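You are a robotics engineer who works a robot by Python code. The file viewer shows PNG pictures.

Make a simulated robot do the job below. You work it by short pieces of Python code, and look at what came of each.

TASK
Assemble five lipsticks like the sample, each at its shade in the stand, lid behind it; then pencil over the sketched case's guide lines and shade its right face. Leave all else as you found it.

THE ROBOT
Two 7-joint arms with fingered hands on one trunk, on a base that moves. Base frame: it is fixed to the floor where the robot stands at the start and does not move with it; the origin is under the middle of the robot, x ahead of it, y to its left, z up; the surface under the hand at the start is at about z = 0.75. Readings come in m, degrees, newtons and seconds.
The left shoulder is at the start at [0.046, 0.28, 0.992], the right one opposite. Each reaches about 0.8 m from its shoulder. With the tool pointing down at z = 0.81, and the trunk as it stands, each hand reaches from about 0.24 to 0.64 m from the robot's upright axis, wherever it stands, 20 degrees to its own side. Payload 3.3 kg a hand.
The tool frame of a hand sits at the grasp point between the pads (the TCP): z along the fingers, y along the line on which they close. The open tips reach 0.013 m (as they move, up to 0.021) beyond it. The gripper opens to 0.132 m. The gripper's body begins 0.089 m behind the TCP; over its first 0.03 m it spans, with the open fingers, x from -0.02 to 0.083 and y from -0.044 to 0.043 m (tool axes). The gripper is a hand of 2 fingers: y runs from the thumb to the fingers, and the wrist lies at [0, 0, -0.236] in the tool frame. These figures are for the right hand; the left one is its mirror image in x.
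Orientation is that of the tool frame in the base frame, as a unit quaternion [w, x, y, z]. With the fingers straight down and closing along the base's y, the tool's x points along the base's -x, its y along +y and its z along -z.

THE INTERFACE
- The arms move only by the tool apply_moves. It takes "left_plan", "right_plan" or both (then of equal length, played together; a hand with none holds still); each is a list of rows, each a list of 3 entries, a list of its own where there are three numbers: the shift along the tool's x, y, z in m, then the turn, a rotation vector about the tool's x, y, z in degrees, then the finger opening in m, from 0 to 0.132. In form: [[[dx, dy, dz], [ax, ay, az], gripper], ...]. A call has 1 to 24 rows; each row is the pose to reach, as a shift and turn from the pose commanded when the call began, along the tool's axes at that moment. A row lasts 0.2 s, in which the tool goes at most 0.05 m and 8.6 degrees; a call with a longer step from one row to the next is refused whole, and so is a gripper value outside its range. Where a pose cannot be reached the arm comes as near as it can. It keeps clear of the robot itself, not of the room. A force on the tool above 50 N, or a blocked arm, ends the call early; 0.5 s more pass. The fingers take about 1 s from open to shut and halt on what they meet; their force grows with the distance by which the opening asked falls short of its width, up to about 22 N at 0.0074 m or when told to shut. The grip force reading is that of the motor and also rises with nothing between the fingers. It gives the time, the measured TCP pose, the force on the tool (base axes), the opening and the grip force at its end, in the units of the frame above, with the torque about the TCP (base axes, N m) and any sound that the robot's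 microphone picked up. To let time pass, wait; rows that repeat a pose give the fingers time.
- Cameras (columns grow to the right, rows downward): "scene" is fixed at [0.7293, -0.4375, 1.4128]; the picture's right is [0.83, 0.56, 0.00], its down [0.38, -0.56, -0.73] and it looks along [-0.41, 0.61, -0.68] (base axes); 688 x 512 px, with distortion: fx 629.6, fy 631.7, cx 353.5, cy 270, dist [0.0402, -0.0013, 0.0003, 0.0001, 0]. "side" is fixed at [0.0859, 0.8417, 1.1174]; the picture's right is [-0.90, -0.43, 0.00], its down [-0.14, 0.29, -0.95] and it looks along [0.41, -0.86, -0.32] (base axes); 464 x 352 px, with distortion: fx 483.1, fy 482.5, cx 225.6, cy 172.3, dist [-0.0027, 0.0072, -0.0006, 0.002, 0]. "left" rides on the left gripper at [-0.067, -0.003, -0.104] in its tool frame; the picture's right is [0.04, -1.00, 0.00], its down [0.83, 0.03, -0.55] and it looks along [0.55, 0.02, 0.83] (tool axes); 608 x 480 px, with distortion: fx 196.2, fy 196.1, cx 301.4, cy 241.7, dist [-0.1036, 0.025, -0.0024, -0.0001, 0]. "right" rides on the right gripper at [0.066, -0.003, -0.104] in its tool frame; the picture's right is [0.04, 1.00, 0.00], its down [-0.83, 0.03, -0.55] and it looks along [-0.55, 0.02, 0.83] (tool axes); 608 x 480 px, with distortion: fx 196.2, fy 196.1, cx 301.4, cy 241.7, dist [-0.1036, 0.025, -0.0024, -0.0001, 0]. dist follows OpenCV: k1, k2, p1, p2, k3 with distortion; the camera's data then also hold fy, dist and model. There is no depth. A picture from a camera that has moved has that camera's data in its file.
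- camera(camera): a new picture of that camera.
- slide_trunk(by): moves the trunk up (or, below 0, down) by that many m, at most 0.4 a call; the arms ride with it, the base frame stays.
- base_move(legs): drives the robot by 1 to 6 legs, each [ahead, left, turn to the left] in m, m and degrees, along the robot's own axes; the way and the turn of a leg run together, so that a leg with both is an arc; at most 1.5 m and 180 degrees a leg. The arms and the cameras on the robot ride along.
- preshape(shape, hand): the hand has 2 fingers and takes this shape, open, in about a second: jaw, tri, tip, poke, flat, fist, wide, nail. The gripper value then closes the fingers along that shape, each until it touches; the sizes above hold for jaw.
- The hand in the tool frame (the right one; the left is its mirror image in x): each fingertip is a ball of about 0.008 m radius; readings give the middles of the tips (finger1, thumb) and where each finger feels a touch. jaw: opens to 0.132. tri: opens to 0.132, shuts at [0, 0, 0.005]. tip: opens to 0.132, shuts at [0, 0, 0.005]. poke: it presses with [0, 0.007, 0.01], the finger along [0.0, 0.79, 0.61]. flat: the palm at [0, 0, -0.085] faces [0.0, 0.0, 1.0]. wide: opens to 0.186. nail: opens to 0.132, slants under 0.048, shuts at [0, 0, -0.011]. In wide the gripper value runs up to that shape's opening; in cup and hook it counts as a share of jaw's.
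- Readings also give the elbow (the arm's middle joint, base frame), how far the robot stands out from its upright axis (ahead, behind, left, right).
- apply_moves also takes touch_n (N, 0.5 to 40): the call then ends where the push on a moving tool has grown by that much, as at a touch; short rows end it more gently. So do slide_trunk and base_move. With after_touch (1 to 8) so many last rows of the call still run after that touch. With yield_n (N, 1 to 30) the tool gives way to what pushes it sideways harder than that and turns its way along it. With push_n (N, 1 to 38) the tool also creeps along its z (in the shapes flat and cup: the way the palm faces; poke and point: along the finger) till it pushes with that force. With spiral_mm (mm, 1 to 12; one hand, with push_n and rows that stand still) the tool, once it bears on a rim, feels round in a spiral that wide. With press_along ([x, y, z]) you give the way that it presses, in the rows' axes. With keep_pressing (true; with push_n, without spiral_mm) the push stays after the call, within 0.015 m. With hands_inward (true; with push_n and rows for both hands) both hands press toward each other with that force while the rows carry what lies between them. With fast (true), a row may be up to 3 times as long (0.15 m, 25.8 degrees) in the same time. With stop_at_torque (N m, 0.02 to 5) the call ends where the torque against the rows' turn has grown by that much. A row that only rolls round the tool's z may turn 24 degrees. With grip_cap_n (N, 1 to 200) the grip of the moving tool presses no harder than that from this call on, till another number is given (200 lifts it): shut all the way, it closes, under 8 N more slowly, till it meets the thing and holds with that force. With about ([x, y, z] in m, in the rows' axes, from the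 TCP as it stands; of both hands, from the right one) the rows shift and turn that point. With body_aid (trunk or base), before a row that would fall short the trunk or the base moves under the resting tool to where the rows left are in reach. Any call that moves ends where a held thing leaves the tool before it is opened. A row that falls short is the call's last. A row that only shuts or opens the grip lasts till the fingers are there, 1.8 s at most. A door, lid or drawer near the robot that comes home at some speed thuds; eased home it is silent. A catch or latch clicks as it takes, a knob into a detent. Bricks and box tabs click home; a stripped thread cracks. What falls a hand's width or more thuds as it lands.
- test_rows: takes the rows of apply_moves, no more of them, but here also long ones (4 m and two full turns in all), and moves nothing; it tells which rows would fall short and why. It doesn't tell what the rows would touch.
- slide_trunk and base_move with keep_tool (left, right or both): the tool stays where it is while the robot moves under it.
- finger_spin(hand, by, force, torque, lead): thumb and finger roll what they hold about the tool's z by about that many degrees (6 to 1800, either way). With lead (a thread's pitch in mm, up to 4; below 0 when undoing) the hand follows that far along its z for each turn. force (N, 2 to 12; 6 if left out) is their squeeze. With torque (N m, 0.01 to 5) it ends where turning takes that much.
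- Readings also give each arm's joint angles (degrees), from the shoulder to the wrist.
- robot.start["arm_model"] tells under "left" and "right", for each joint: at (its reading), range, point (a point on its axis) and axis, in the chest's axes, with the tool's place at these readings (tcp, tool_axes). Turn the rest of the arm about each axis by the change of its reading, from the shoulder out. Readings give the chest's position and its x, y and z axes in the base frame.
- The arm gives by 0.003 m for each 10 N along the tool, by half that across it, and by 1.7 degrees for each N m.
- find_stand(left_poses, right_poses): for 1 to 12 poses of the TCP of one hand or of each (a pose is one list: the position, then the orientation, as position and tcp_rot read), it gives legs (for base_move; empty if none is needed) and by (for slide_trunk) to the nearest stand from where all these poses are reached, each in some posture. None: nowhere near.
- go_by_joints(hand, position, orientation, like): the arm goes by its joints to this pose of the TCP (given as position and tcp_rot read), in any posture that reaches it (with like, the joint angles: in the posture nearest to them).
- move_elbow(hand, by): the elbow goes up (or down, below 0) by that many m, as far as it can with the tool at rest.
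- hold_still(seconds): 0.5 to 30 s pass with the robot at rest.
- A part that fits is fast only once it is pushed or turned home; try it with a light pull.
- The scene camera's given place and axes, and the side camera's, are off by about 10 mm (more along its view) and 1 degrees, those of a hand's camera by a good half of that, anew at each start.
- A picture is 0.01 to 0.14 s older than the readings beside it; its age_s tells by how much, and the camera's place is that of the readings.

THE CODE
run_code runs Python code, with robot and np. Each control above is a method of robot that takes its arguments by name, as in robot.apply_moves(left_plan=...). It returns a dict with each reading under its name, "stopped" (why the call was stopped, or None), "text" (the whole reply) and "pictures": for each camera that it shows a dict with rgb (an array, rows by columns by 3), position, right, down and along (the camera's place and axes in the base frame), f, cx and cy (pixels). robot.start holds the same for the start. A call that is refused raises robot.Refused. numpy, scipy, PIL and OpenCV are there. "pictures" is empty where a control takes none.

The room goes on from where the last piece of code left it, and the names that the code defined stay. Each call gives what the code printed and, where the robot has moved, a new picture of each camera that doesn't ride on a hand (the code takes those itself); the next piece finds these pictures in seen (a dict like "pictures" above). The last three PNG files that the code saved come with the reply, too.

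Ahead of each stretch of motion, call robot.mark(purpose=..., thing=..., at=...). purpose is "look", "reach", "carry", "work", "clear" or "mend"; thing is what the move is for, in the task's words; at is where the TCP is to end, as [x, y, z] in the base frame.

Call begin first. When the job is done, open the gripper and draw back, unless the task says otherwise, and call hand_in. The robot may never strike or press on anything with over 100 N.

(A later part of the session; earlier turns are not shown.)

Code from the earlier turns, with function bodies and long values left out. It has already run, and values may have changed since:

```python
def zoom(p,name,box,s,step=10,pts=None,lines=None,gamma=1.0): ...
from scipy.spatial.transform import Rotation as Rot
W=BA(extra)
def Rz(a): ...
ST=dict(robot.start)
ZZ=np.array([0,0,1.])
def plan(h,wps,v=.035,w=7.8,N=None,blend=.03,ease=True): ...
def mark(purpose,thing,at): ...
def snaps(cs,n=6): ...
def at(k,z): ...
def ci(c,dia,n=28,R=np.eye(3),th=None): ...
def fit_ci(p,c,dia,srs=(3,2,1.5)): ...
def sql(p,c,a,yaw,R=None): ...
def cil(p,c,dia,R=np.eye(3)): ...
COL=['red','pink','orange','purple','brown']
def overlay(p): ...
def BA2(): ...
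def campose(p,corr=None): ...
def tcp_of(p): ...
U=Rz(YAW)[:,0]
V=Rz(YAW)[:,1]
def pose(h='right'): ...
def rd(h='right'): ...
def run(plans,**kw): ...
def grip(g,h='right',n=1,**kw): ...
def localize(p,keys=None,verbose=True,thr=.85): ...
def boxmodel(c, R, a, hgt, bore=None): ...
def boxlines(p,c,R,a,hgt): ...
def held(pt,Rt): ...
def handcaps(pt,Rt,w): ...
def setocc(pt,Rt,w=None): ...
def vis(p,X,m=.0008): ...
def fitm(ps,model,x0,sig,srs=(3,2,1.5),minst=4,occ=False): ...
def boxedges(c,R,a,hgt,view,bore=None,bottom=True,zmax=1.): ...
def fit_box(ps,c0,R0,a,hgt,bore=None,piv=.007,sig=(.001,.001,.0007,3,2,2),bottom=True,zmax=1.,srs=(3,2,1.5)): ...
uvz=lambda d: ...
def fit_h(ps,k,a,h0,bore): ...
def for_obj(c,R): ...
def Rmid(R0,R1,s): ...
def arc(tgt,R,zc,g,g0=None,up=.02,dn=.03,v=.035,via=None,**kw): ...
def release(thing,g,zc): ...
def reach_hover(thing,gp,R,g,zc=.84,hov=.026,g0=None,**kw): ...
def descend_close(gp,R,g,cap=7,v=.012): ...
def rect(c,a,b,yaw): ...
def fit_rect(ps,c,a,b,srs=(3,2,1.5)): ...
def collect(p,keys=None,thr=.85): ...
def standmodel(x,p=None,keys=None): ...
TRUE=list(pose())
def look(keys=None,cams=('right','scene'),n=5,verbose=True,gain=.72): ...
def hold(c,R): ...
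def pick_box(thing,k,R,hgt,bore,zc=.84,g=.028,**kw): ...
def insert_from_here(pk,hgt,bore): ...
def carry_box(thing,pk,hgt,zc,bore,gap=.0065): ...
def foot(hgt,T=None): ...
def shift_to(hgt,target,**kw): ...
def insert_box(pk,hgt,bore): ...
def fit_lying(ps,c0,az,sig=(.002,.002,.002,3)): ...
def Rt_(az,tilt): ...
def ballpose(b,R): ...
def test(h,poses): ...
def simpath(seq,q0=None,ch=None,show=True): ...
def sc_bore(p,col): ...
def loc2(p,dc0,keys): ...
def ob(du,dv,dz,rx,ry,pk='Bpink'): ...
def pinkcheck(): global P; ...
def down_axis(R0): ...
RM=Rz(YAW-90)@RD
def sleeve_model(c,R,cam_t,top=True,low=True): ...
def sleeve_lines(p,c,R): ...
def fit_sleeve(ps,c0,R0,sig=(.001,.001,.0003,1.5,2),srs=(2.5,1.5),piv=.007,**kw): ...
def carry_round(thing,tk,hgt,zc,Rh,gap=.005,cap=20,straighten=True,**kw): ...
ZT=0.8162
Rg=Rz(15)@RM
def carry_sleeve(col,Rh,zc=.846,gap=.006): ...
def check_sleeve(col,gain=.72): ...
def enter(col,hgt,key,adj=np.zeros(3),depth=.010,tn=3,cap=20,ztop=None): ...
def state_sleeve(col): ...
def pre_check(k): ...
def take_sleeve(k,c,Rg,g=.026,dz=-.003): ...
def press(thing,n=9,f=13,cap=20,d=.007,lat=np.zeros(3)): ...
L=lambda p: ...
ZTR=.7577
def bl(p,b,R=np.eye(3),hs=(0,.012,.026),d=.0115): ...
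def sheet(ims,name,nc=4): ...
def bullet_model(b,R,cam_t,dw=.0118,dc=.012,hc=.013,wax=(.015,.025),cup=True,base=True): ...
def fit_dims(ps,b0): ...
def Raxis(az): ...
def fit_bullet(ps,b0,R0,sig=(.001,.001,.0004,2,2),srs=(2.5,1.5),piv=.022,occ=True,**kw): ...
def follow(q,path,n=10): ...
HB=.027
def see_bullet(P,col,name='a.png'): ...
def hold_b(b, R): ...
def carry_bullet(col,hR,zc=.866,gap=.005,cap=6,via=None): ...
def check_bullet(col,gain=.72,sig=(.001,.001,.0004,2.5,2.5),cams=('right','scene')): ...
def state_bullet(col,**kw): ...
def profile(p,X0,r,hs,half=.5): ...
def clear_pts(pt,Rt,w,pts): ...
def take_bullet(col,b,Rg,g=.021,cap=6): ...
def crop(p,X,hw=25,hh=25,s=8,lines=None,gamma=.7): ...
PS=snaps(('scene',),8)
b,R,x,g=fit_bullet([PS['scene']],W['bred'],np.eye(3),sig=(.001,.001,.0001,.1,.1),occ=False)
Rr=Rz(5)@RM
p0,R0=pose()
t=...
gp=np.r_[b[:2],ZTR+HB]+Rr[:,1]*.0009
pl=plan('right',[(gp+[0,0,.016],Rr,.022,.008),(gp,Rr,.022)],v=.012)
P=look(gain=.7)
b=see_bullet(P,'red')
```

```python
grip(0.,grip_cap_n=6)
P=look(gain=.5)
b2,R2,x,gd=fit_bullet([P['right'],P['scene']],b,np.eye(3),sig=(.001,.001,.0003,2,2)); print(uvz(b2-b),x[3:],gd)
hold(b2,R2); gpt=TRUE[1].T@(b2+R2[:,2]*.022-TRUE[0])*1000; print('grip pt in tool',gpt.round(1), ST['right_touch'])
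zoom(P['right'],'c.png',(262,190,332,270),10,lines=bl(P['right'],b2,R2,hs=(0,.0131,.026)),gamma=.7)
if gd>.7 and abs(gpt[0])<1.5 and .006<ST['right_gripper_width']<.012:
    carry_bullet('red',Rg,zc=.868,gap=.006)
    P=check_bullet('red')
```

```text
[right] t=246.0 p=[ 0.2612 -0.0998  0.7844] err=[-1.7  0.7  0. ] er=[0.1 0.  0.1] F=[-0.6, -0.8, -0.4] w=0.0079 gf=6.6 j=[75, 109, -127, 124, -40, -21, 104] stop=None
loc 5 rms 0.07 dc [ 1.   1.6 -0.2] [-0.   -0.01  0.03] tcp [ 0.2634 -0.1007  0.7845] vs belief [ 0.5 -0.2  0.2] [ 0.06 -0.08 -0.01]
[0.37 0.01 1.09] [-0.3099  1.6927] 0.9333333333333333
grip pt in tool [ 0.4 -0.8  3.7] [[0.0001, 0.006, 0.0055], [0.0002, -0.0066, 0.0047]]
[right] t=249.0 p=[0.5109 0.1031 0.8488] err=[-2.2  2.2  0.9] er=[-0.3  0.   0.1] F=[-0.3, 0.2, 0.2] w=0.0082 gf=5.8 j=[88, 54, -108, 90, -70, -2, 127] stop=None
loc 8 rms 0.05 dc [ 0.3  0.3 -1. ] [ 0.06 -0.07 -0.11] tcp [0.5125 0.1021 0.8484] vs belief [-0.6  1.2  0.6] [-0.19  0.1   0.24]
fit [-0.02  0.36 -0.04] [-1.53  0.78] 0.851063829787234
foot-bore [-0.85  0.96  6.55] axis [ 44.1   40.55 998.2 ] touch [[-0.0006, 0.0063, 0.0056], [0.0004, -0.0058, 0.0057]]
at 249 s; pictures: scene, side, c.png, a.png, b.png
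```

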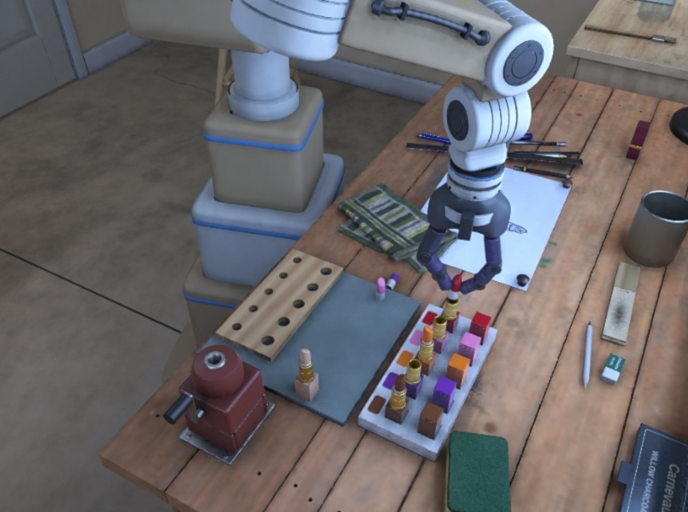

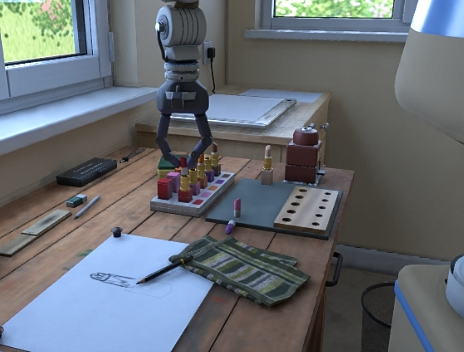

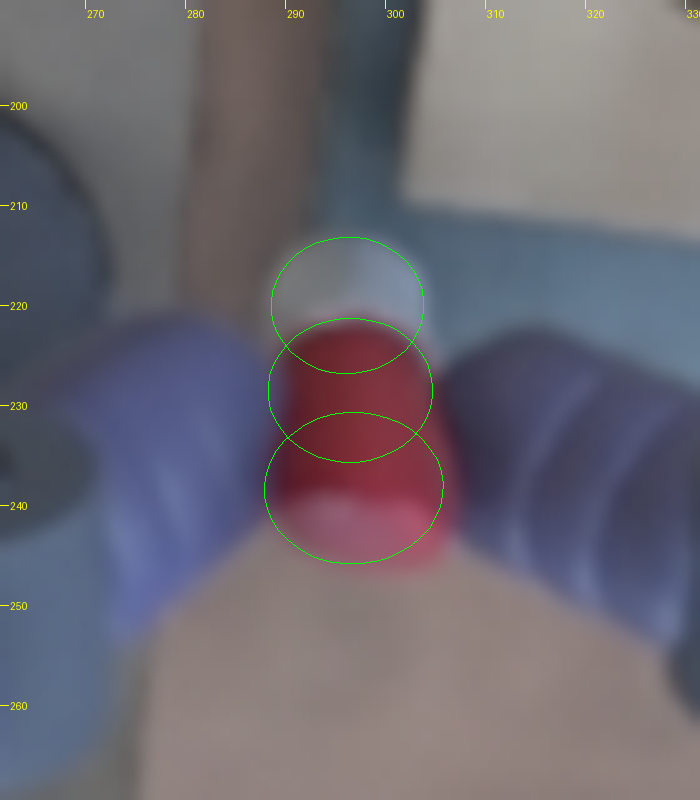

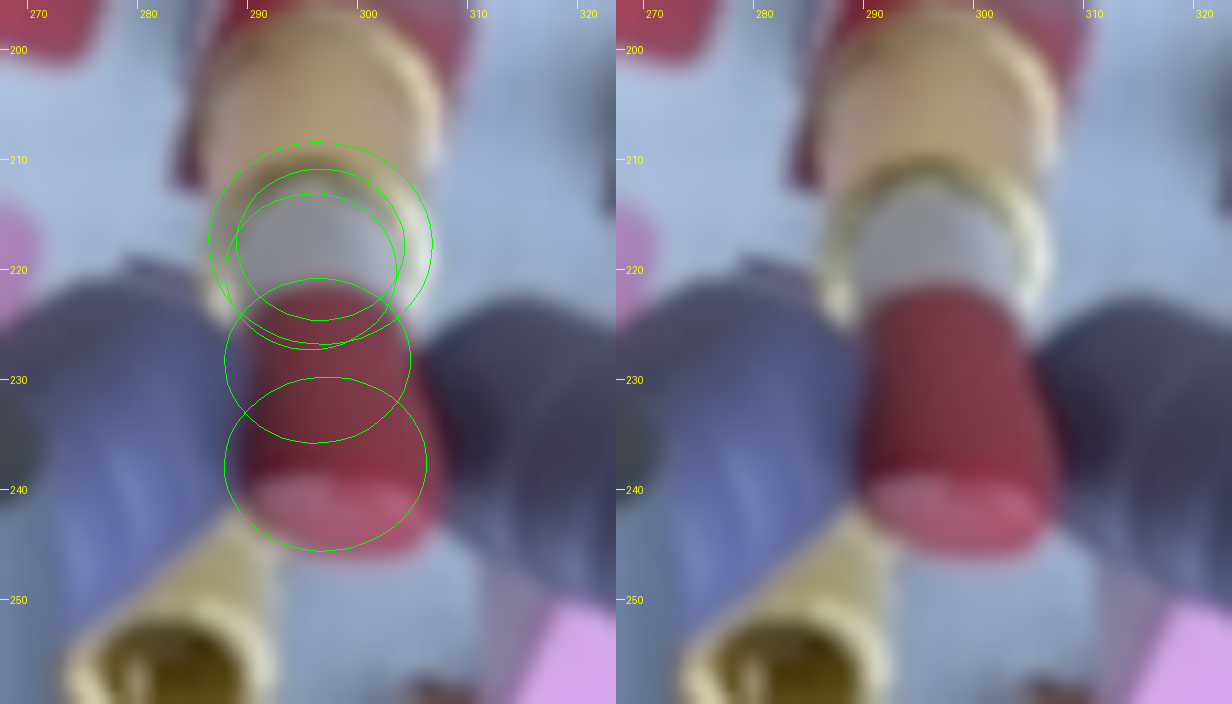

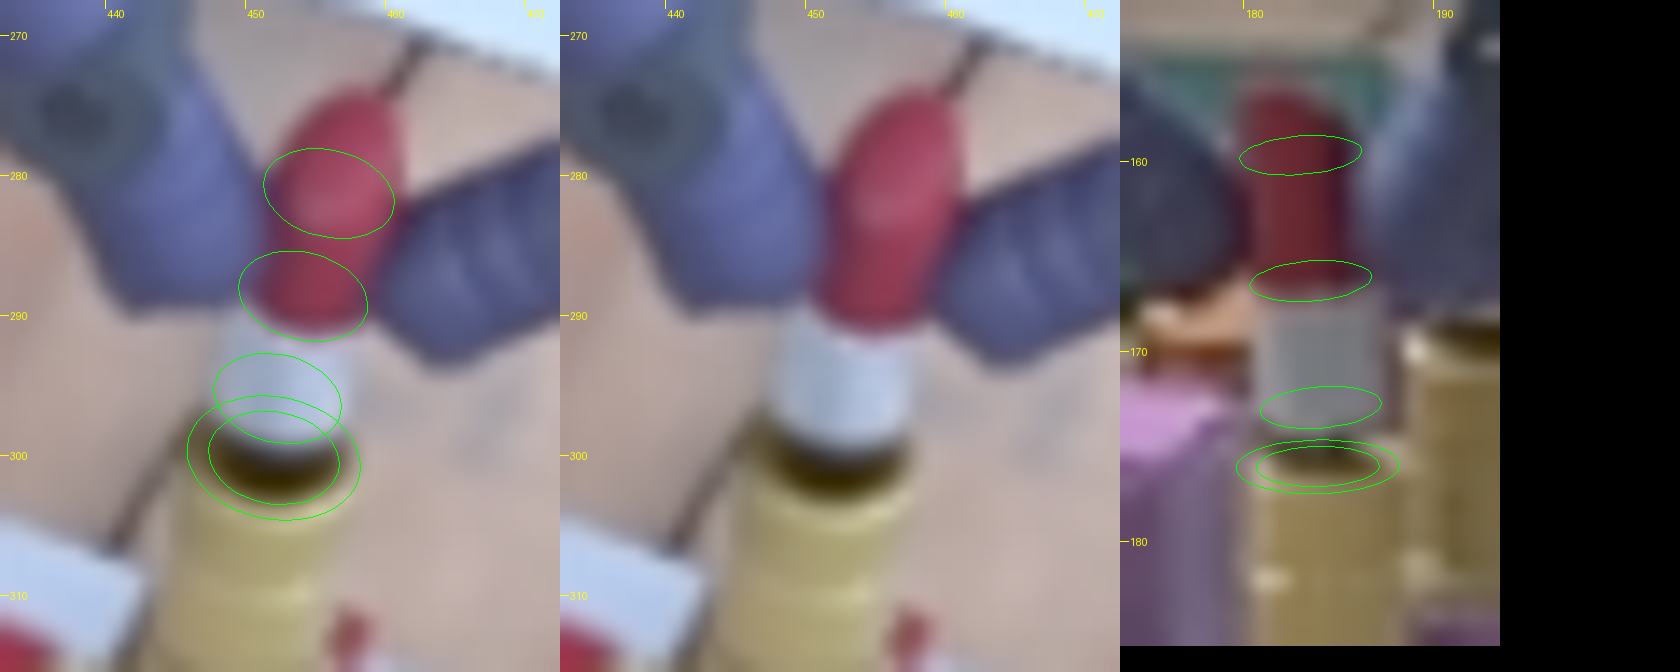

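```python
r=enter('red',0.,'T',adj=-U*.0005+V*.0002,depth=.012,tn=3,cap=6)
P=state_bullet('red')
```

```text
shift [ 0.2  -0.42 -4.39]
[right] t=250.1 p=[0.5128 0.102  0.8437] err=[-0.1  0.6 13.8] er=[-0.  -0.1 -0.1] F=[-0.9, -0.3, 1.6] w=0.0083 gf=6.2 j=[88, 54, -108, 89, -70, -2, 126] stop=stopped in row 3 (right hand): the force on the tool changed by as much as was asked; the commanded pose now lies on the row's line, as far along as the tool got
loc 8 rms 0.05 dc [ 0.  -0.2 -0.4] [ 0.23 -0.03 -0.06] tcp [0.5136 0.1013 0.8439] vs belief [ 0.8 -0.7  0.2] [0.06 0.02 0.09]
held foot [0.19 0.06 2.  ] fit foot [0.51 0.47 2.51] grip pt [ 1.33  1.25 24.48] axis [ 37.35  35.2  998.68] 1.0 [[0.0001, 0.0061, 0.0056], [-0.0004, -0.0057, 0.0048]]
at 250 s; pictures: scene, side, a.png
```

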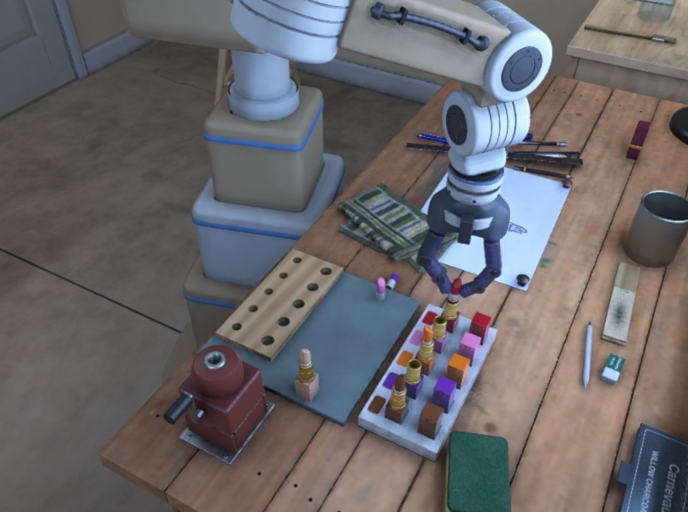

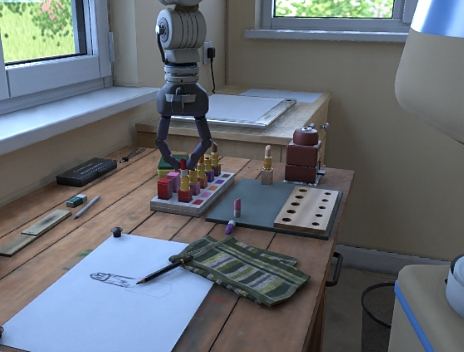

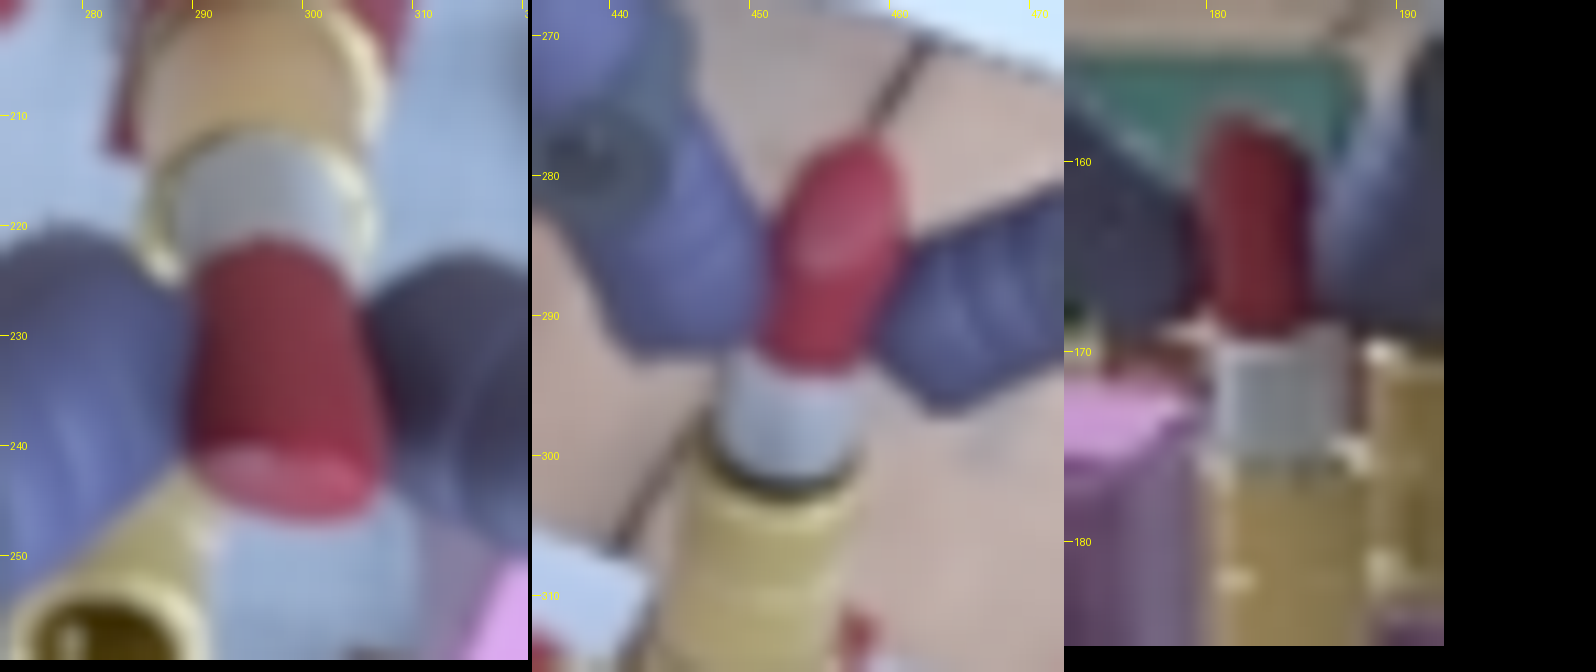

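```python
p0,R0=pose(); lat=-V*.0014-U*.0005
pl=[(p0+lat*min(1,(i+1)/3),R0,0.) for i in range(9)]
r=run({'right':pl},push_n=2.5,press_along=down_axis(R0),grip_cap_n=6)
P=state_bullet('red')
```

```text
[right] t=252.1 p=[0.5113 0.1004 0.844 ] err=[-1.7  0.4  0.2] er=[-0.  -0.2 -0. ] F=[0.1, 1.2, 3.2] w=0.0086 gf=5.9 j=[88, 54, -108, 89, -70, -2, 126] stop=None
loc 8 rms 0.05 dc [ 0.3  0.1 -0.1] [ 0.18  0.01 -0.03] tcp [0.5129 0.1006 0.8435] vs belief [ 1.6  0.2 -0.5] [0.02 0.15 0.05]
held foot [-0.57 -0.52  1.57] fit foot [-0.05  0.03  2.26] grip pt [ 0.72  0.78 24.24] axis [ 35.19  34.43 998.79] 1.0 [[0.0005, 0.0062, 0.0051], [0.0004, -0.0053, 0.0044]]
at 252 s; pictures: scene, side, a.png
```

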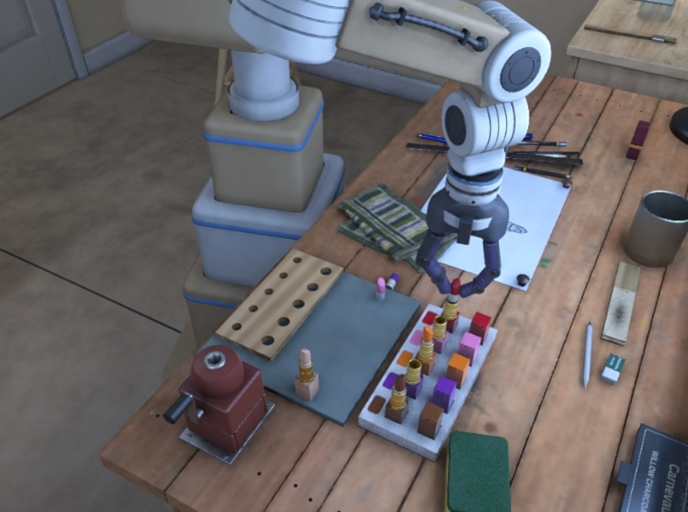

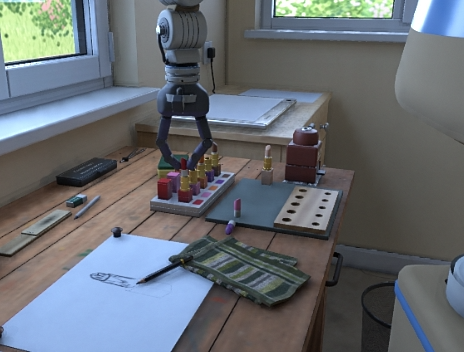

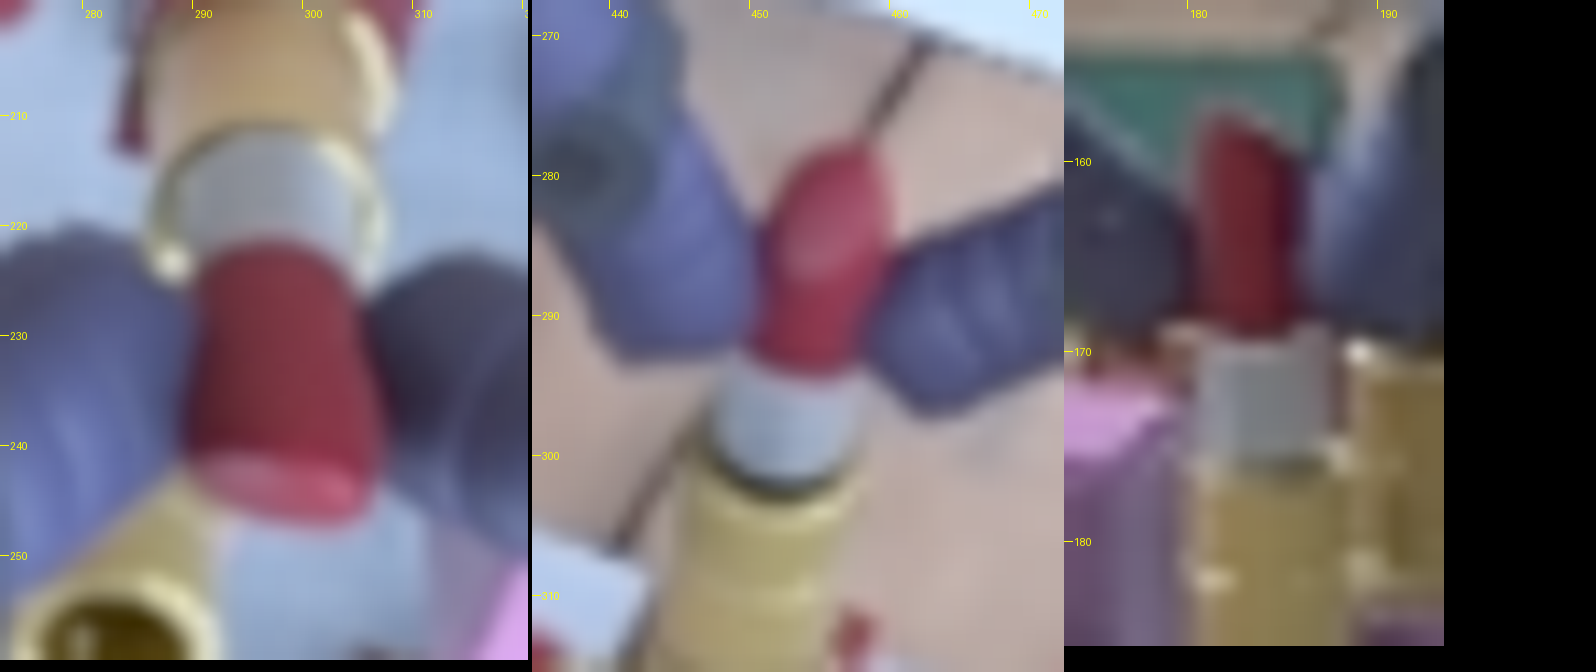

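```python
p0,R0=pose(); lat=-V*.0017
pl=[(p0+lat*min(1,(i+1)/5),R0,0.) for i in range(10)]
r=run({'right':pl},push_n=1.5,press_along=down_axis(R0),grip_cap_n=6)
P=state_bullet('red')
```

```text
[right] t=254.3 p=[0.5122 0.0976 0.8437] err=[-0.4 -1.3  0.1] er=[-0.  0. -0.] F=[0.5, 1.1, 2.0] w=0.0086 gf=6.0 j=[88, 55, -108, 89, -70, -2, 126] stop=None
loc 8 rms 0.05 dc [0.3 0.2 0.2] [ 0.1  -0.   -0.11] tcp [0.5129 0.0991 0.8435] vs belief [ 0.7  1.5 -0.2] [ 0.05 -0.04  0.05]
held foot [-0.65 -2.01  1.61] fit foot [-0.07 -1.31  2.04] grip pt [ 0.64 -0.63 24.02] axis [ 32.32  30.88 999.  ] 1.0 [[-0.0002, 0.0061, 0.0047], [-0.0001, -0.0062, 0.0036]]
at 254 s; pictures: scene, side, a.png
```

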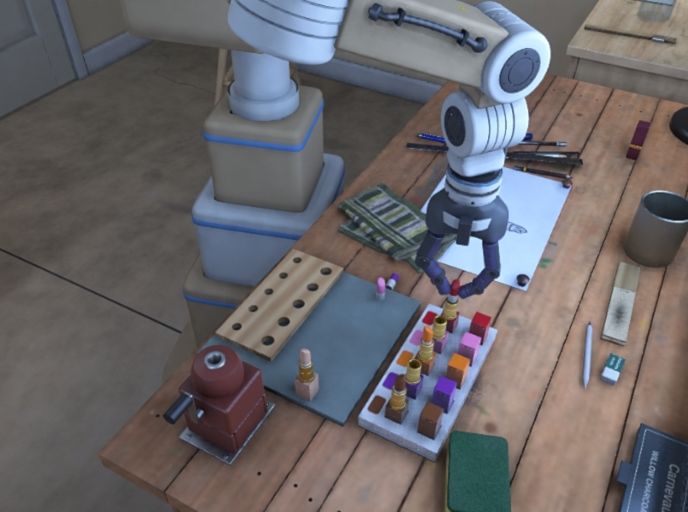

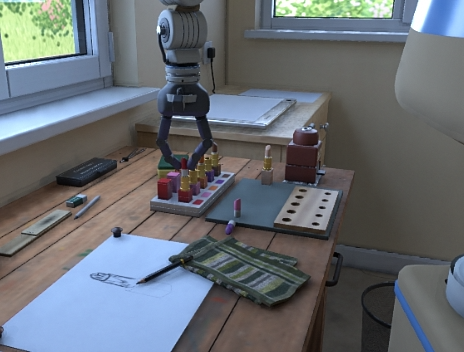

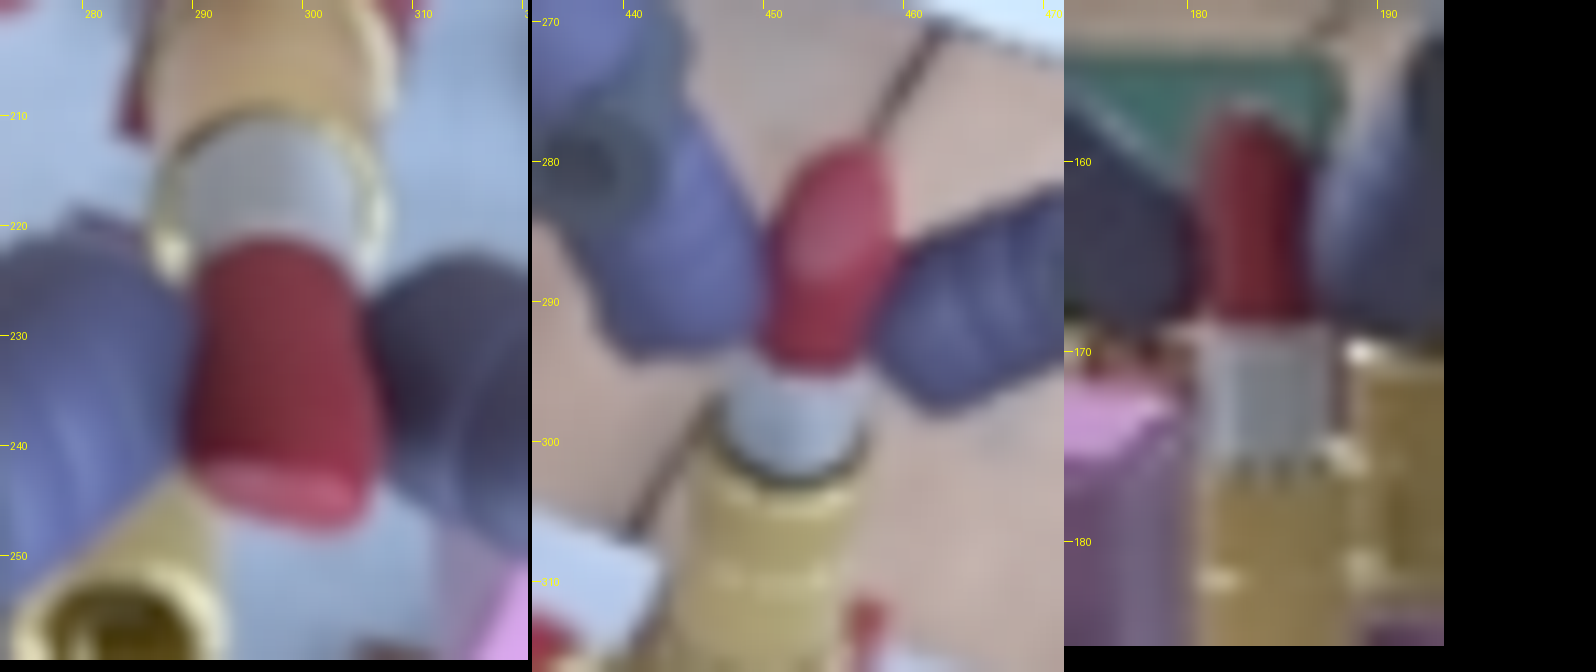

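```python
P=look(n=12,cams=('right','scene','side'),gain=0)
b,R=held(*TRUE)
b2,R2,x,g=fit_bullet([P['right'],P['scene']],b,R,sig=(.001,.001,.001,5,3)); print(uvz(b2-W['Tred']),uvz(R2[:,2]),g)
def arcfit(p,c,dia,span=1.1,sr=(2,1.5),sig=.0015):
    t=campose(p)[1]; a0=np.arctan2(*(t-c)[[1,0]])
    x,g=fitm([p],lambda x,p:ci(c+[x[0],x[1],0],dia,th=a0+np.linspace(-span,span,20)),[0,0],[sig,sig],srs=sr); return c+[x[0],x[1],0],g
for cam in('right','scene'):
    c,g=arcfit(P[cam],np.r_[b2[:2],ZT+.001],.012); print(cam,'cup',uvz(c-W['Tred']),g)
L=lambda p:bl(p,b2,R2,hs=(0,.0131,.026),d=.012)+[cil(p,W['Tred'],.012),cil(p,W['Tred'],.016)]
sheet([crop(P['right'],b2+R2[:,2]*.006,20,24,17,lines=l) for l in (L(P['right']),None)],'a.png')
sheet([crop(P['scene'],b2+R2[:,2]*.003,13,15,26,lines=l) for l in (L(P['scene']),None)],'b.png')
```

```text
loc 8 rms 0.05 dc [0.3 0.2 0.2] [ 0.1  -0.   -0.11] tcp [0.5129 0.0991 0.8435] vs belief [ 0.2  0.4 -0.1] [ 0.01 -0.01  0.02]
[-0.31 -2.51  1.61] [ 32.53  89.34 995.47] 0.9302325581395349
right cup [-1.47 -1.98  1.  ] 0.55
scene cup [-0.24 -1.93  1.  ] 0.95
at 254 s; pictures: a.png, b.png
```

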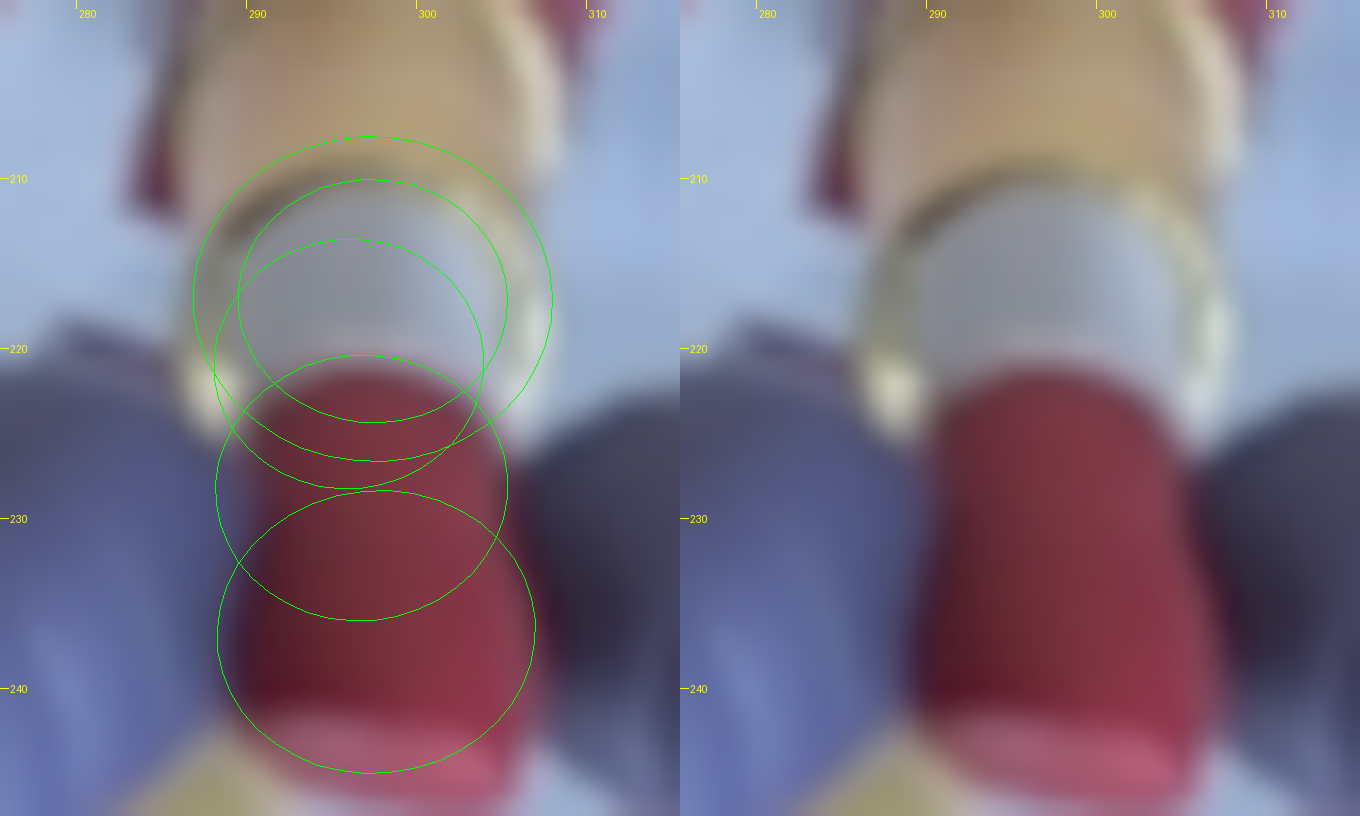

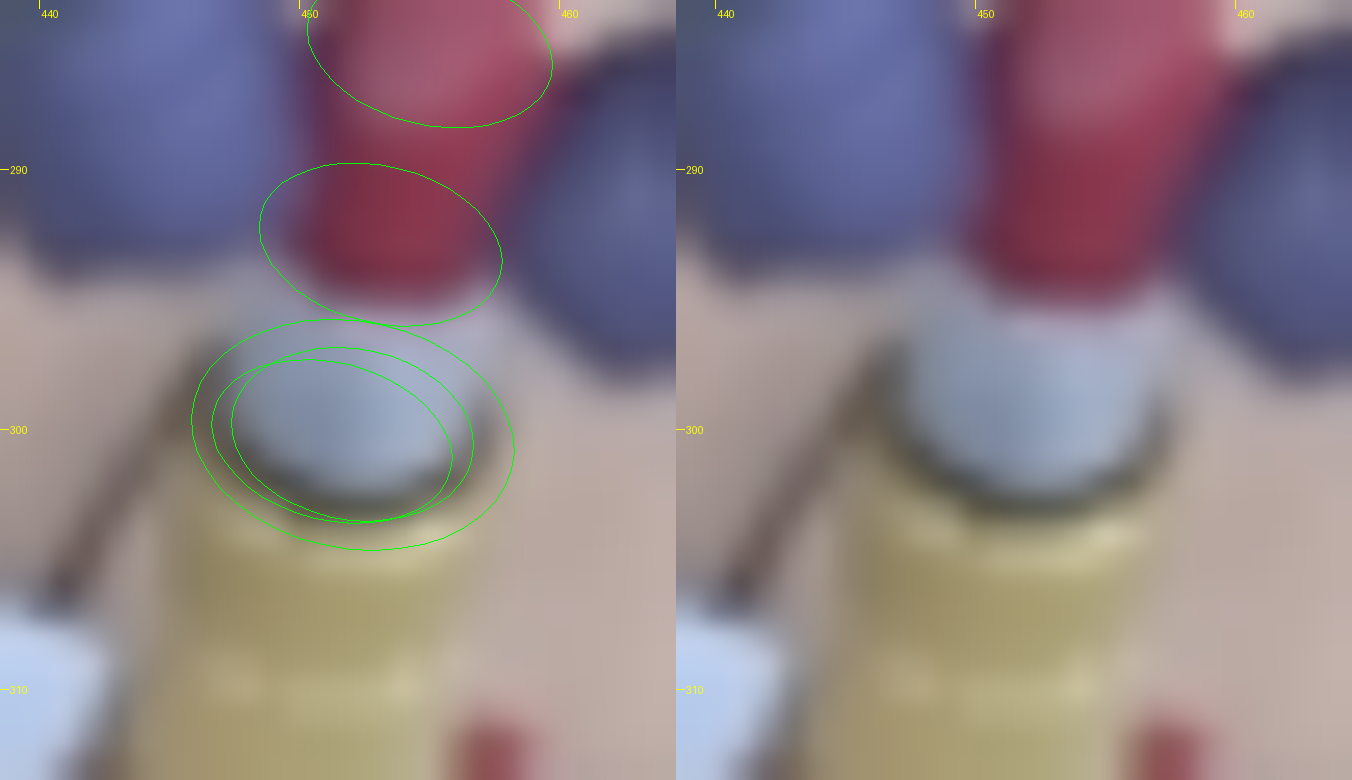

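```python
p0,R0=pose()
mark('mend','red bullet',p0-V*.001-[0,0,.011])
run({'right':[(p0+[0,0,.002],R0,0.),(p0+[0,0,.0025]-V*.0008,R0,0.),(p0+[0,0,.0025]-V*.0008,R0,0.)]},grip_cap_n=6)
P=look(n=12,cams=('right','scene','side'),gain=.7)
b,R=held(*TRUE)
Rv=Rot.from_rotvec(np.cross(ZZ,np.array([.03,-.05,1]))).as_matrix()
g0=b+R[:,2]*.022
b2,R2,x,g=fit_bullet([P['right'],P['scene']],g0-Rv[:,2]*.022,Rv,sig=(.001,.001,.001,3,2),srs=(2,1.5)); print(uvz(b2-W['Tred']),uvz(R2[:,2]),g)
L=lambda p:bl(p,b2,R2,hs=(0,.0131,.026),d=.012)+[cil(p,W['Tred'],.012),cil(p,W['Tred'],.016)]
sheet([crop(P['right'],b2+R2[:,2]*.006,20,24,17,lines=l) for l in (L(P['right']),None)],'a.png')
sheet([crop(P['scene'],b2+R2[:,2]*.003,13,15,26,lines=l) for l in (L(P['scene']),None)],'b.png')
```

```text
[right] t=255.0 p=[0.5119 0.0963 0.8439] err=[-0.9 -1.6 -2.2] er=[-0.  0. -0.] F=[-0.5, -0.1, 0.2] w=0.0085 gf=5.5 j=[88, 55, -108, 89, -70, -2, 126] stop=None
loc 8 rms 0.04 dc [ 0.3 -0.  -0.3] [ 0.12 -0.01 -0.04] tcp [0.5126 0.0973 0.8447] vs belief [-0.2 -0.7 -1.4] [-0.    0.02  0.05]
[-1.   -3.19  2.87] [ 36.76  -2.14 999.32] 0.9148936170212766
at 255 s; pictures: scene, side, a.png, b.png
```

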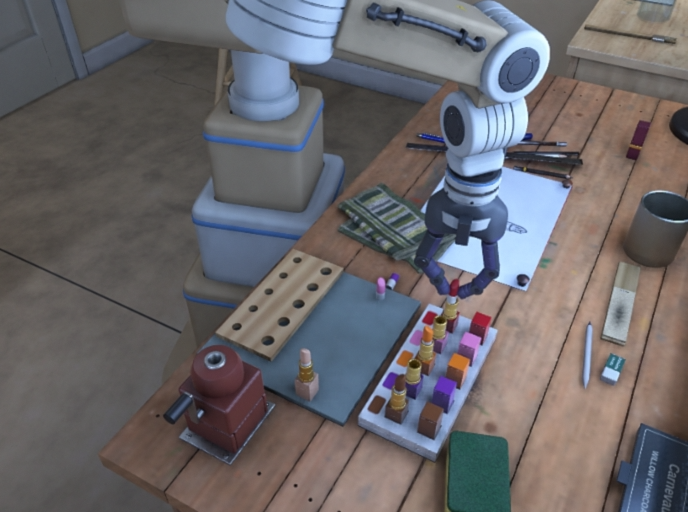

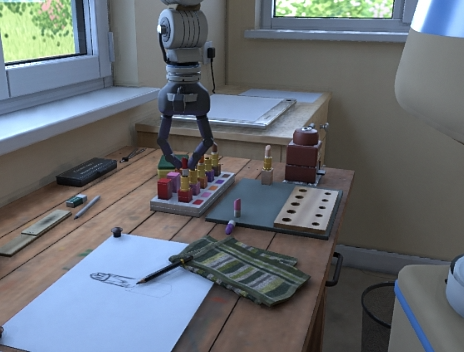

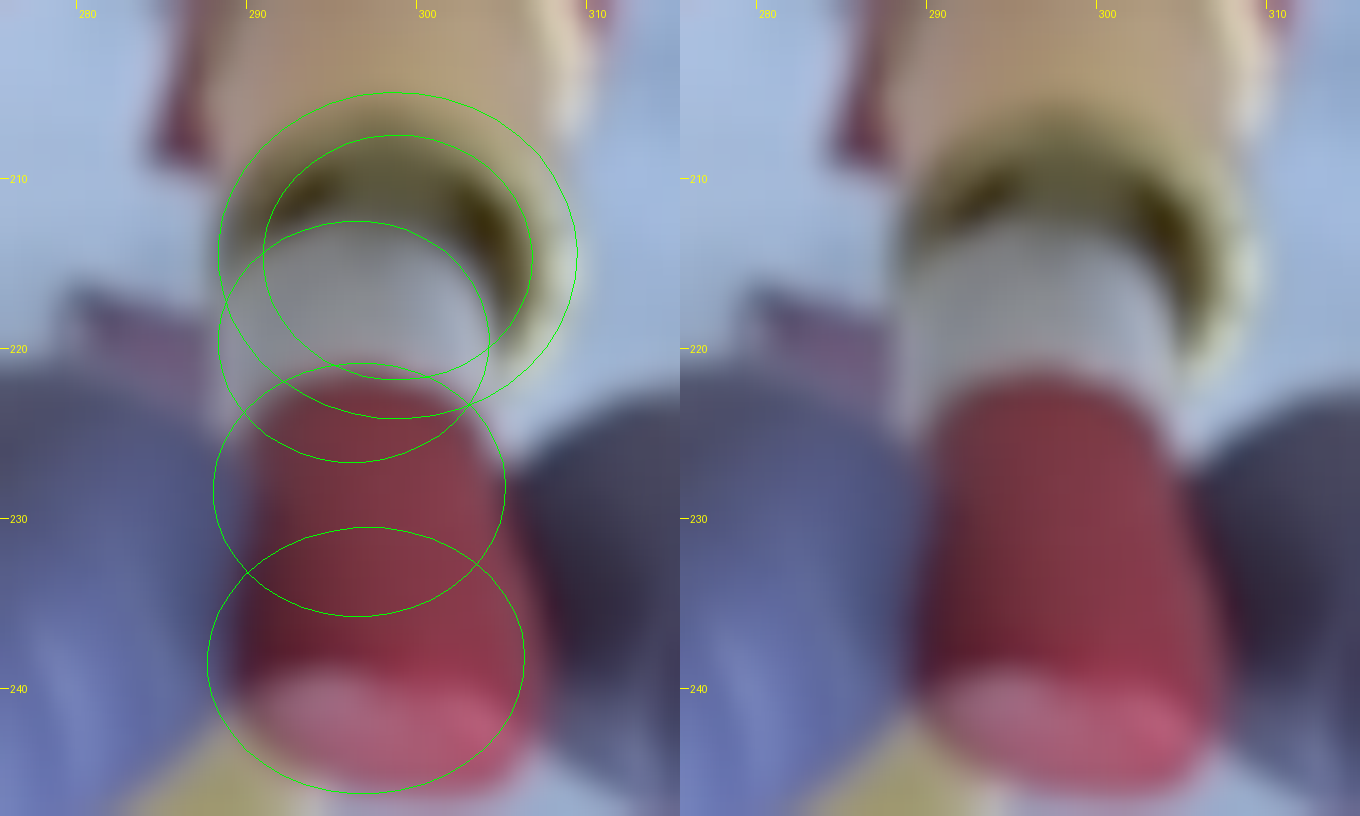

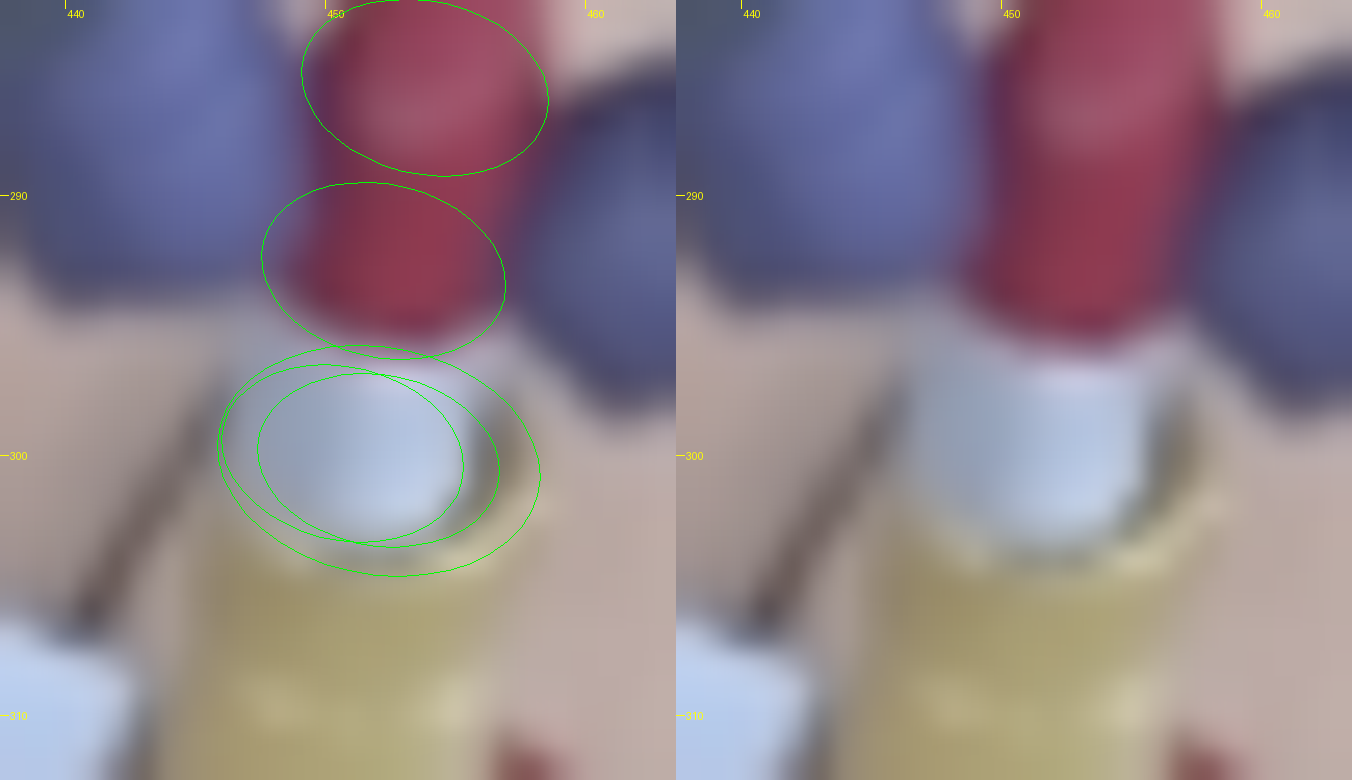

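```python
hold(b2,R2)
def peek(col,gain=.7):
    P=look(n=10,cams=('right','scene','side'),gain=gain)
    b,R=held(*TRUE)
    b2,R2,x,g=fit_bullet([P['right'],P['scene']],b,R,sig=(.0005,.0005,.0004,1.5,1.5),srs=(1.5,1.2)); print('held',uvz(b-W['T'+col]),'fit',uvz(b2-W['T'+col]),uvz(R2[:,2]),g)
    L=lambda p:bl(p,b,R,hs=(0,.0131,.026),d=.012)+[cil(p,W['T'+col],.012),cil(p,W['T'+col],.016)]
    sheet([crop(P['right'],b2+R2[:,2]*.006,20,24,15,lines=l) for l in (L(P['right']),None)],'a.png')
    sheet([crop(P['scene'],b2+R2[:,2]*.003,13,15,22,lines=l) for l in (L(P['scene']),None)],'b.png')
    return P
tsc=campose(P['scene'])[1]
for col in COL:   # the rims lie about 0.8 mm higher than assumed: slide each along its scene ray
    X=W['T'+col]; W['T'+col]=X+(tsc-X)*(.0008/(tsc-X)[2])
print(uvz(foot(0.)-W['Tred']))
p0,R0=pose(); d=W['Tred']-foot(0.); d[2]=0.0003; d[:2]*=.85
run({'right':[(p0+d,R0,0.)]*2},grip_cap_n=6)
P=peek('red')
```

```text
[-1.2  -2.41  2.07]
[right] t=255.5 p=[0.5128 0.0988 0.8455] err=[-0.7 -0.8  0.1] er=[-0.   0.  -0.1] F=[0.1, -0.7, 0.3] w=0.0085 gf=5.8 j=[88, 55, -108, 89, -70, -2, 126] stop=None
loc 8 rms 0.05 dc [ 1.2  0.3 -0.8] [ 0.2   0.03 -0.07] tcp [0.5139 0.099  0.8458] vs belief [ 0.4 -0.6  0.5] [-0.02  0.04 -0.02]
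held [ 0.25 -0.79  3.26] fit [ 0.18 -0.73  3.4 ] [ 38.79   0.75 999.25] 0.8936170212765957
at 256 s; pictures: scene, side, a.png, b.png
```

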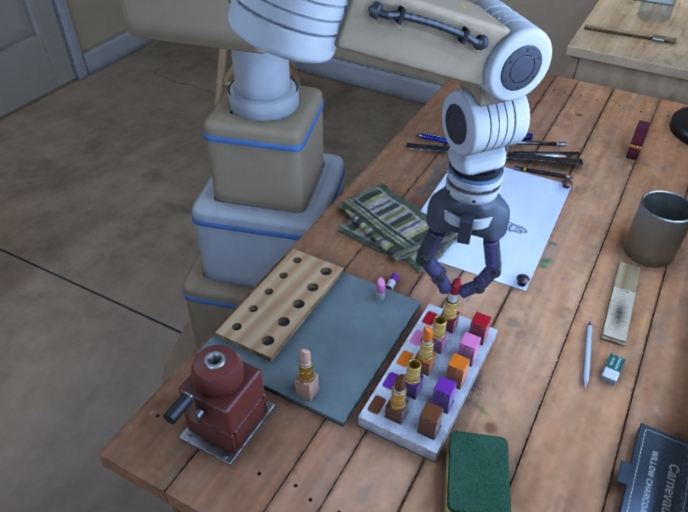

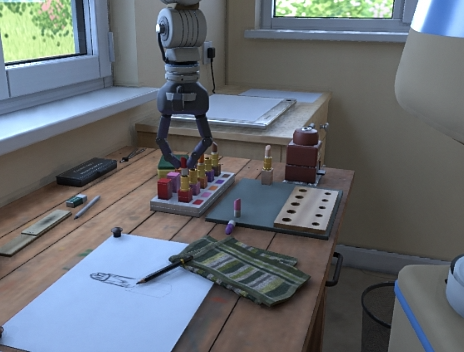

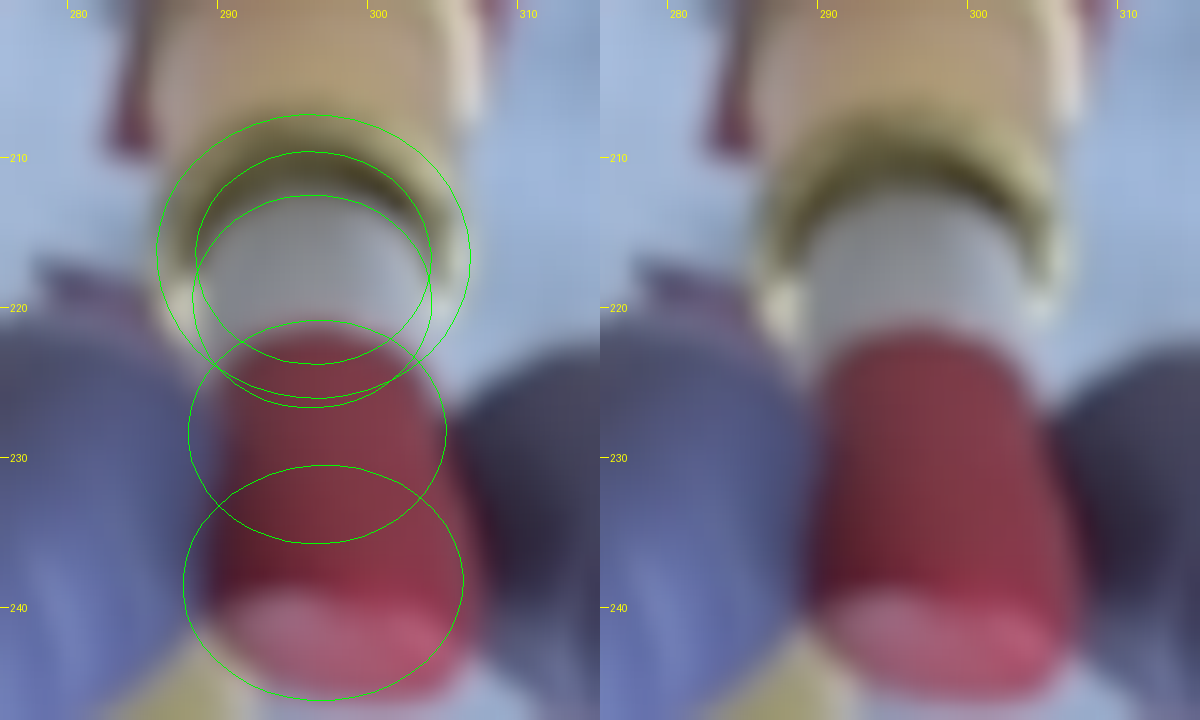

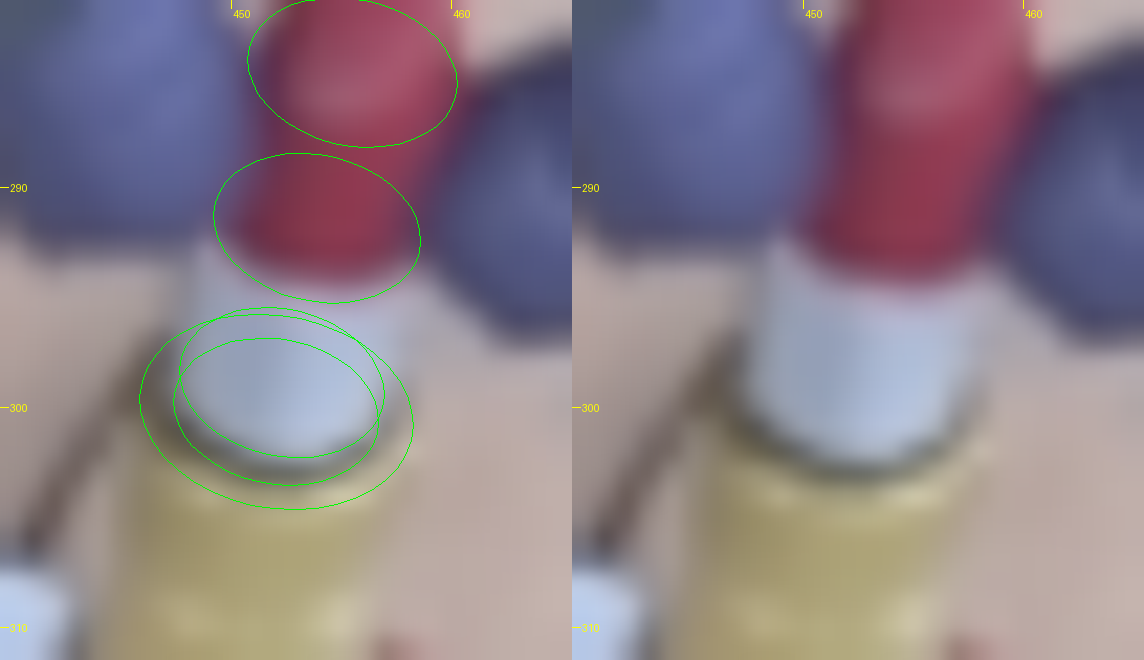

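```python
p0,R0=pose(); tp=p0+V*.0003-U*.0001
run({'right':[(tp-[0,0,d],R0,0.) for d in (.001,.003,.005,.007,.009,.011,.013,.015)]},touch_n=3,grip_cap_n=6)
P=state_bullet('red')
```

```text
[right] t=257.8 p=[0.5118 0.0999 0.8319] err=[-1.8  0.4  1.2] er=[-0.  -0.  -0.1] F=[0.1, -0.3, 0.6] w=0.0088 gf=5.8 j=[86, 54, -108, 88, -68, -2, 126] stop=stopped in row 8 (right hand): the force on the tool changed by as much as was asked; the commanded pose now lies on the row's line, as far along as the tool got
loc 8 rms 0.07 dc [ 1.4  0.3 -0.4] [ 0.05 -0.02 -0.02] tcp [0.5137 0.0999 0.8327] vs belief [ 1.9 -0.   0.8] [-0.01  0.06  0.07]
held foot [ 0.16  0.03 -9.89] fit foot [-0.04  0.32 -9.07] grip pt [ 0.83  0.21 12.91] axis [ 39.67  -5.02 999.2 ] 1.0 [[-0.0002, 0.0051, 0.0057], [0.0005, -0.0062, 0.0053]]
at 258 s; pictures: scene, side, a.png
```

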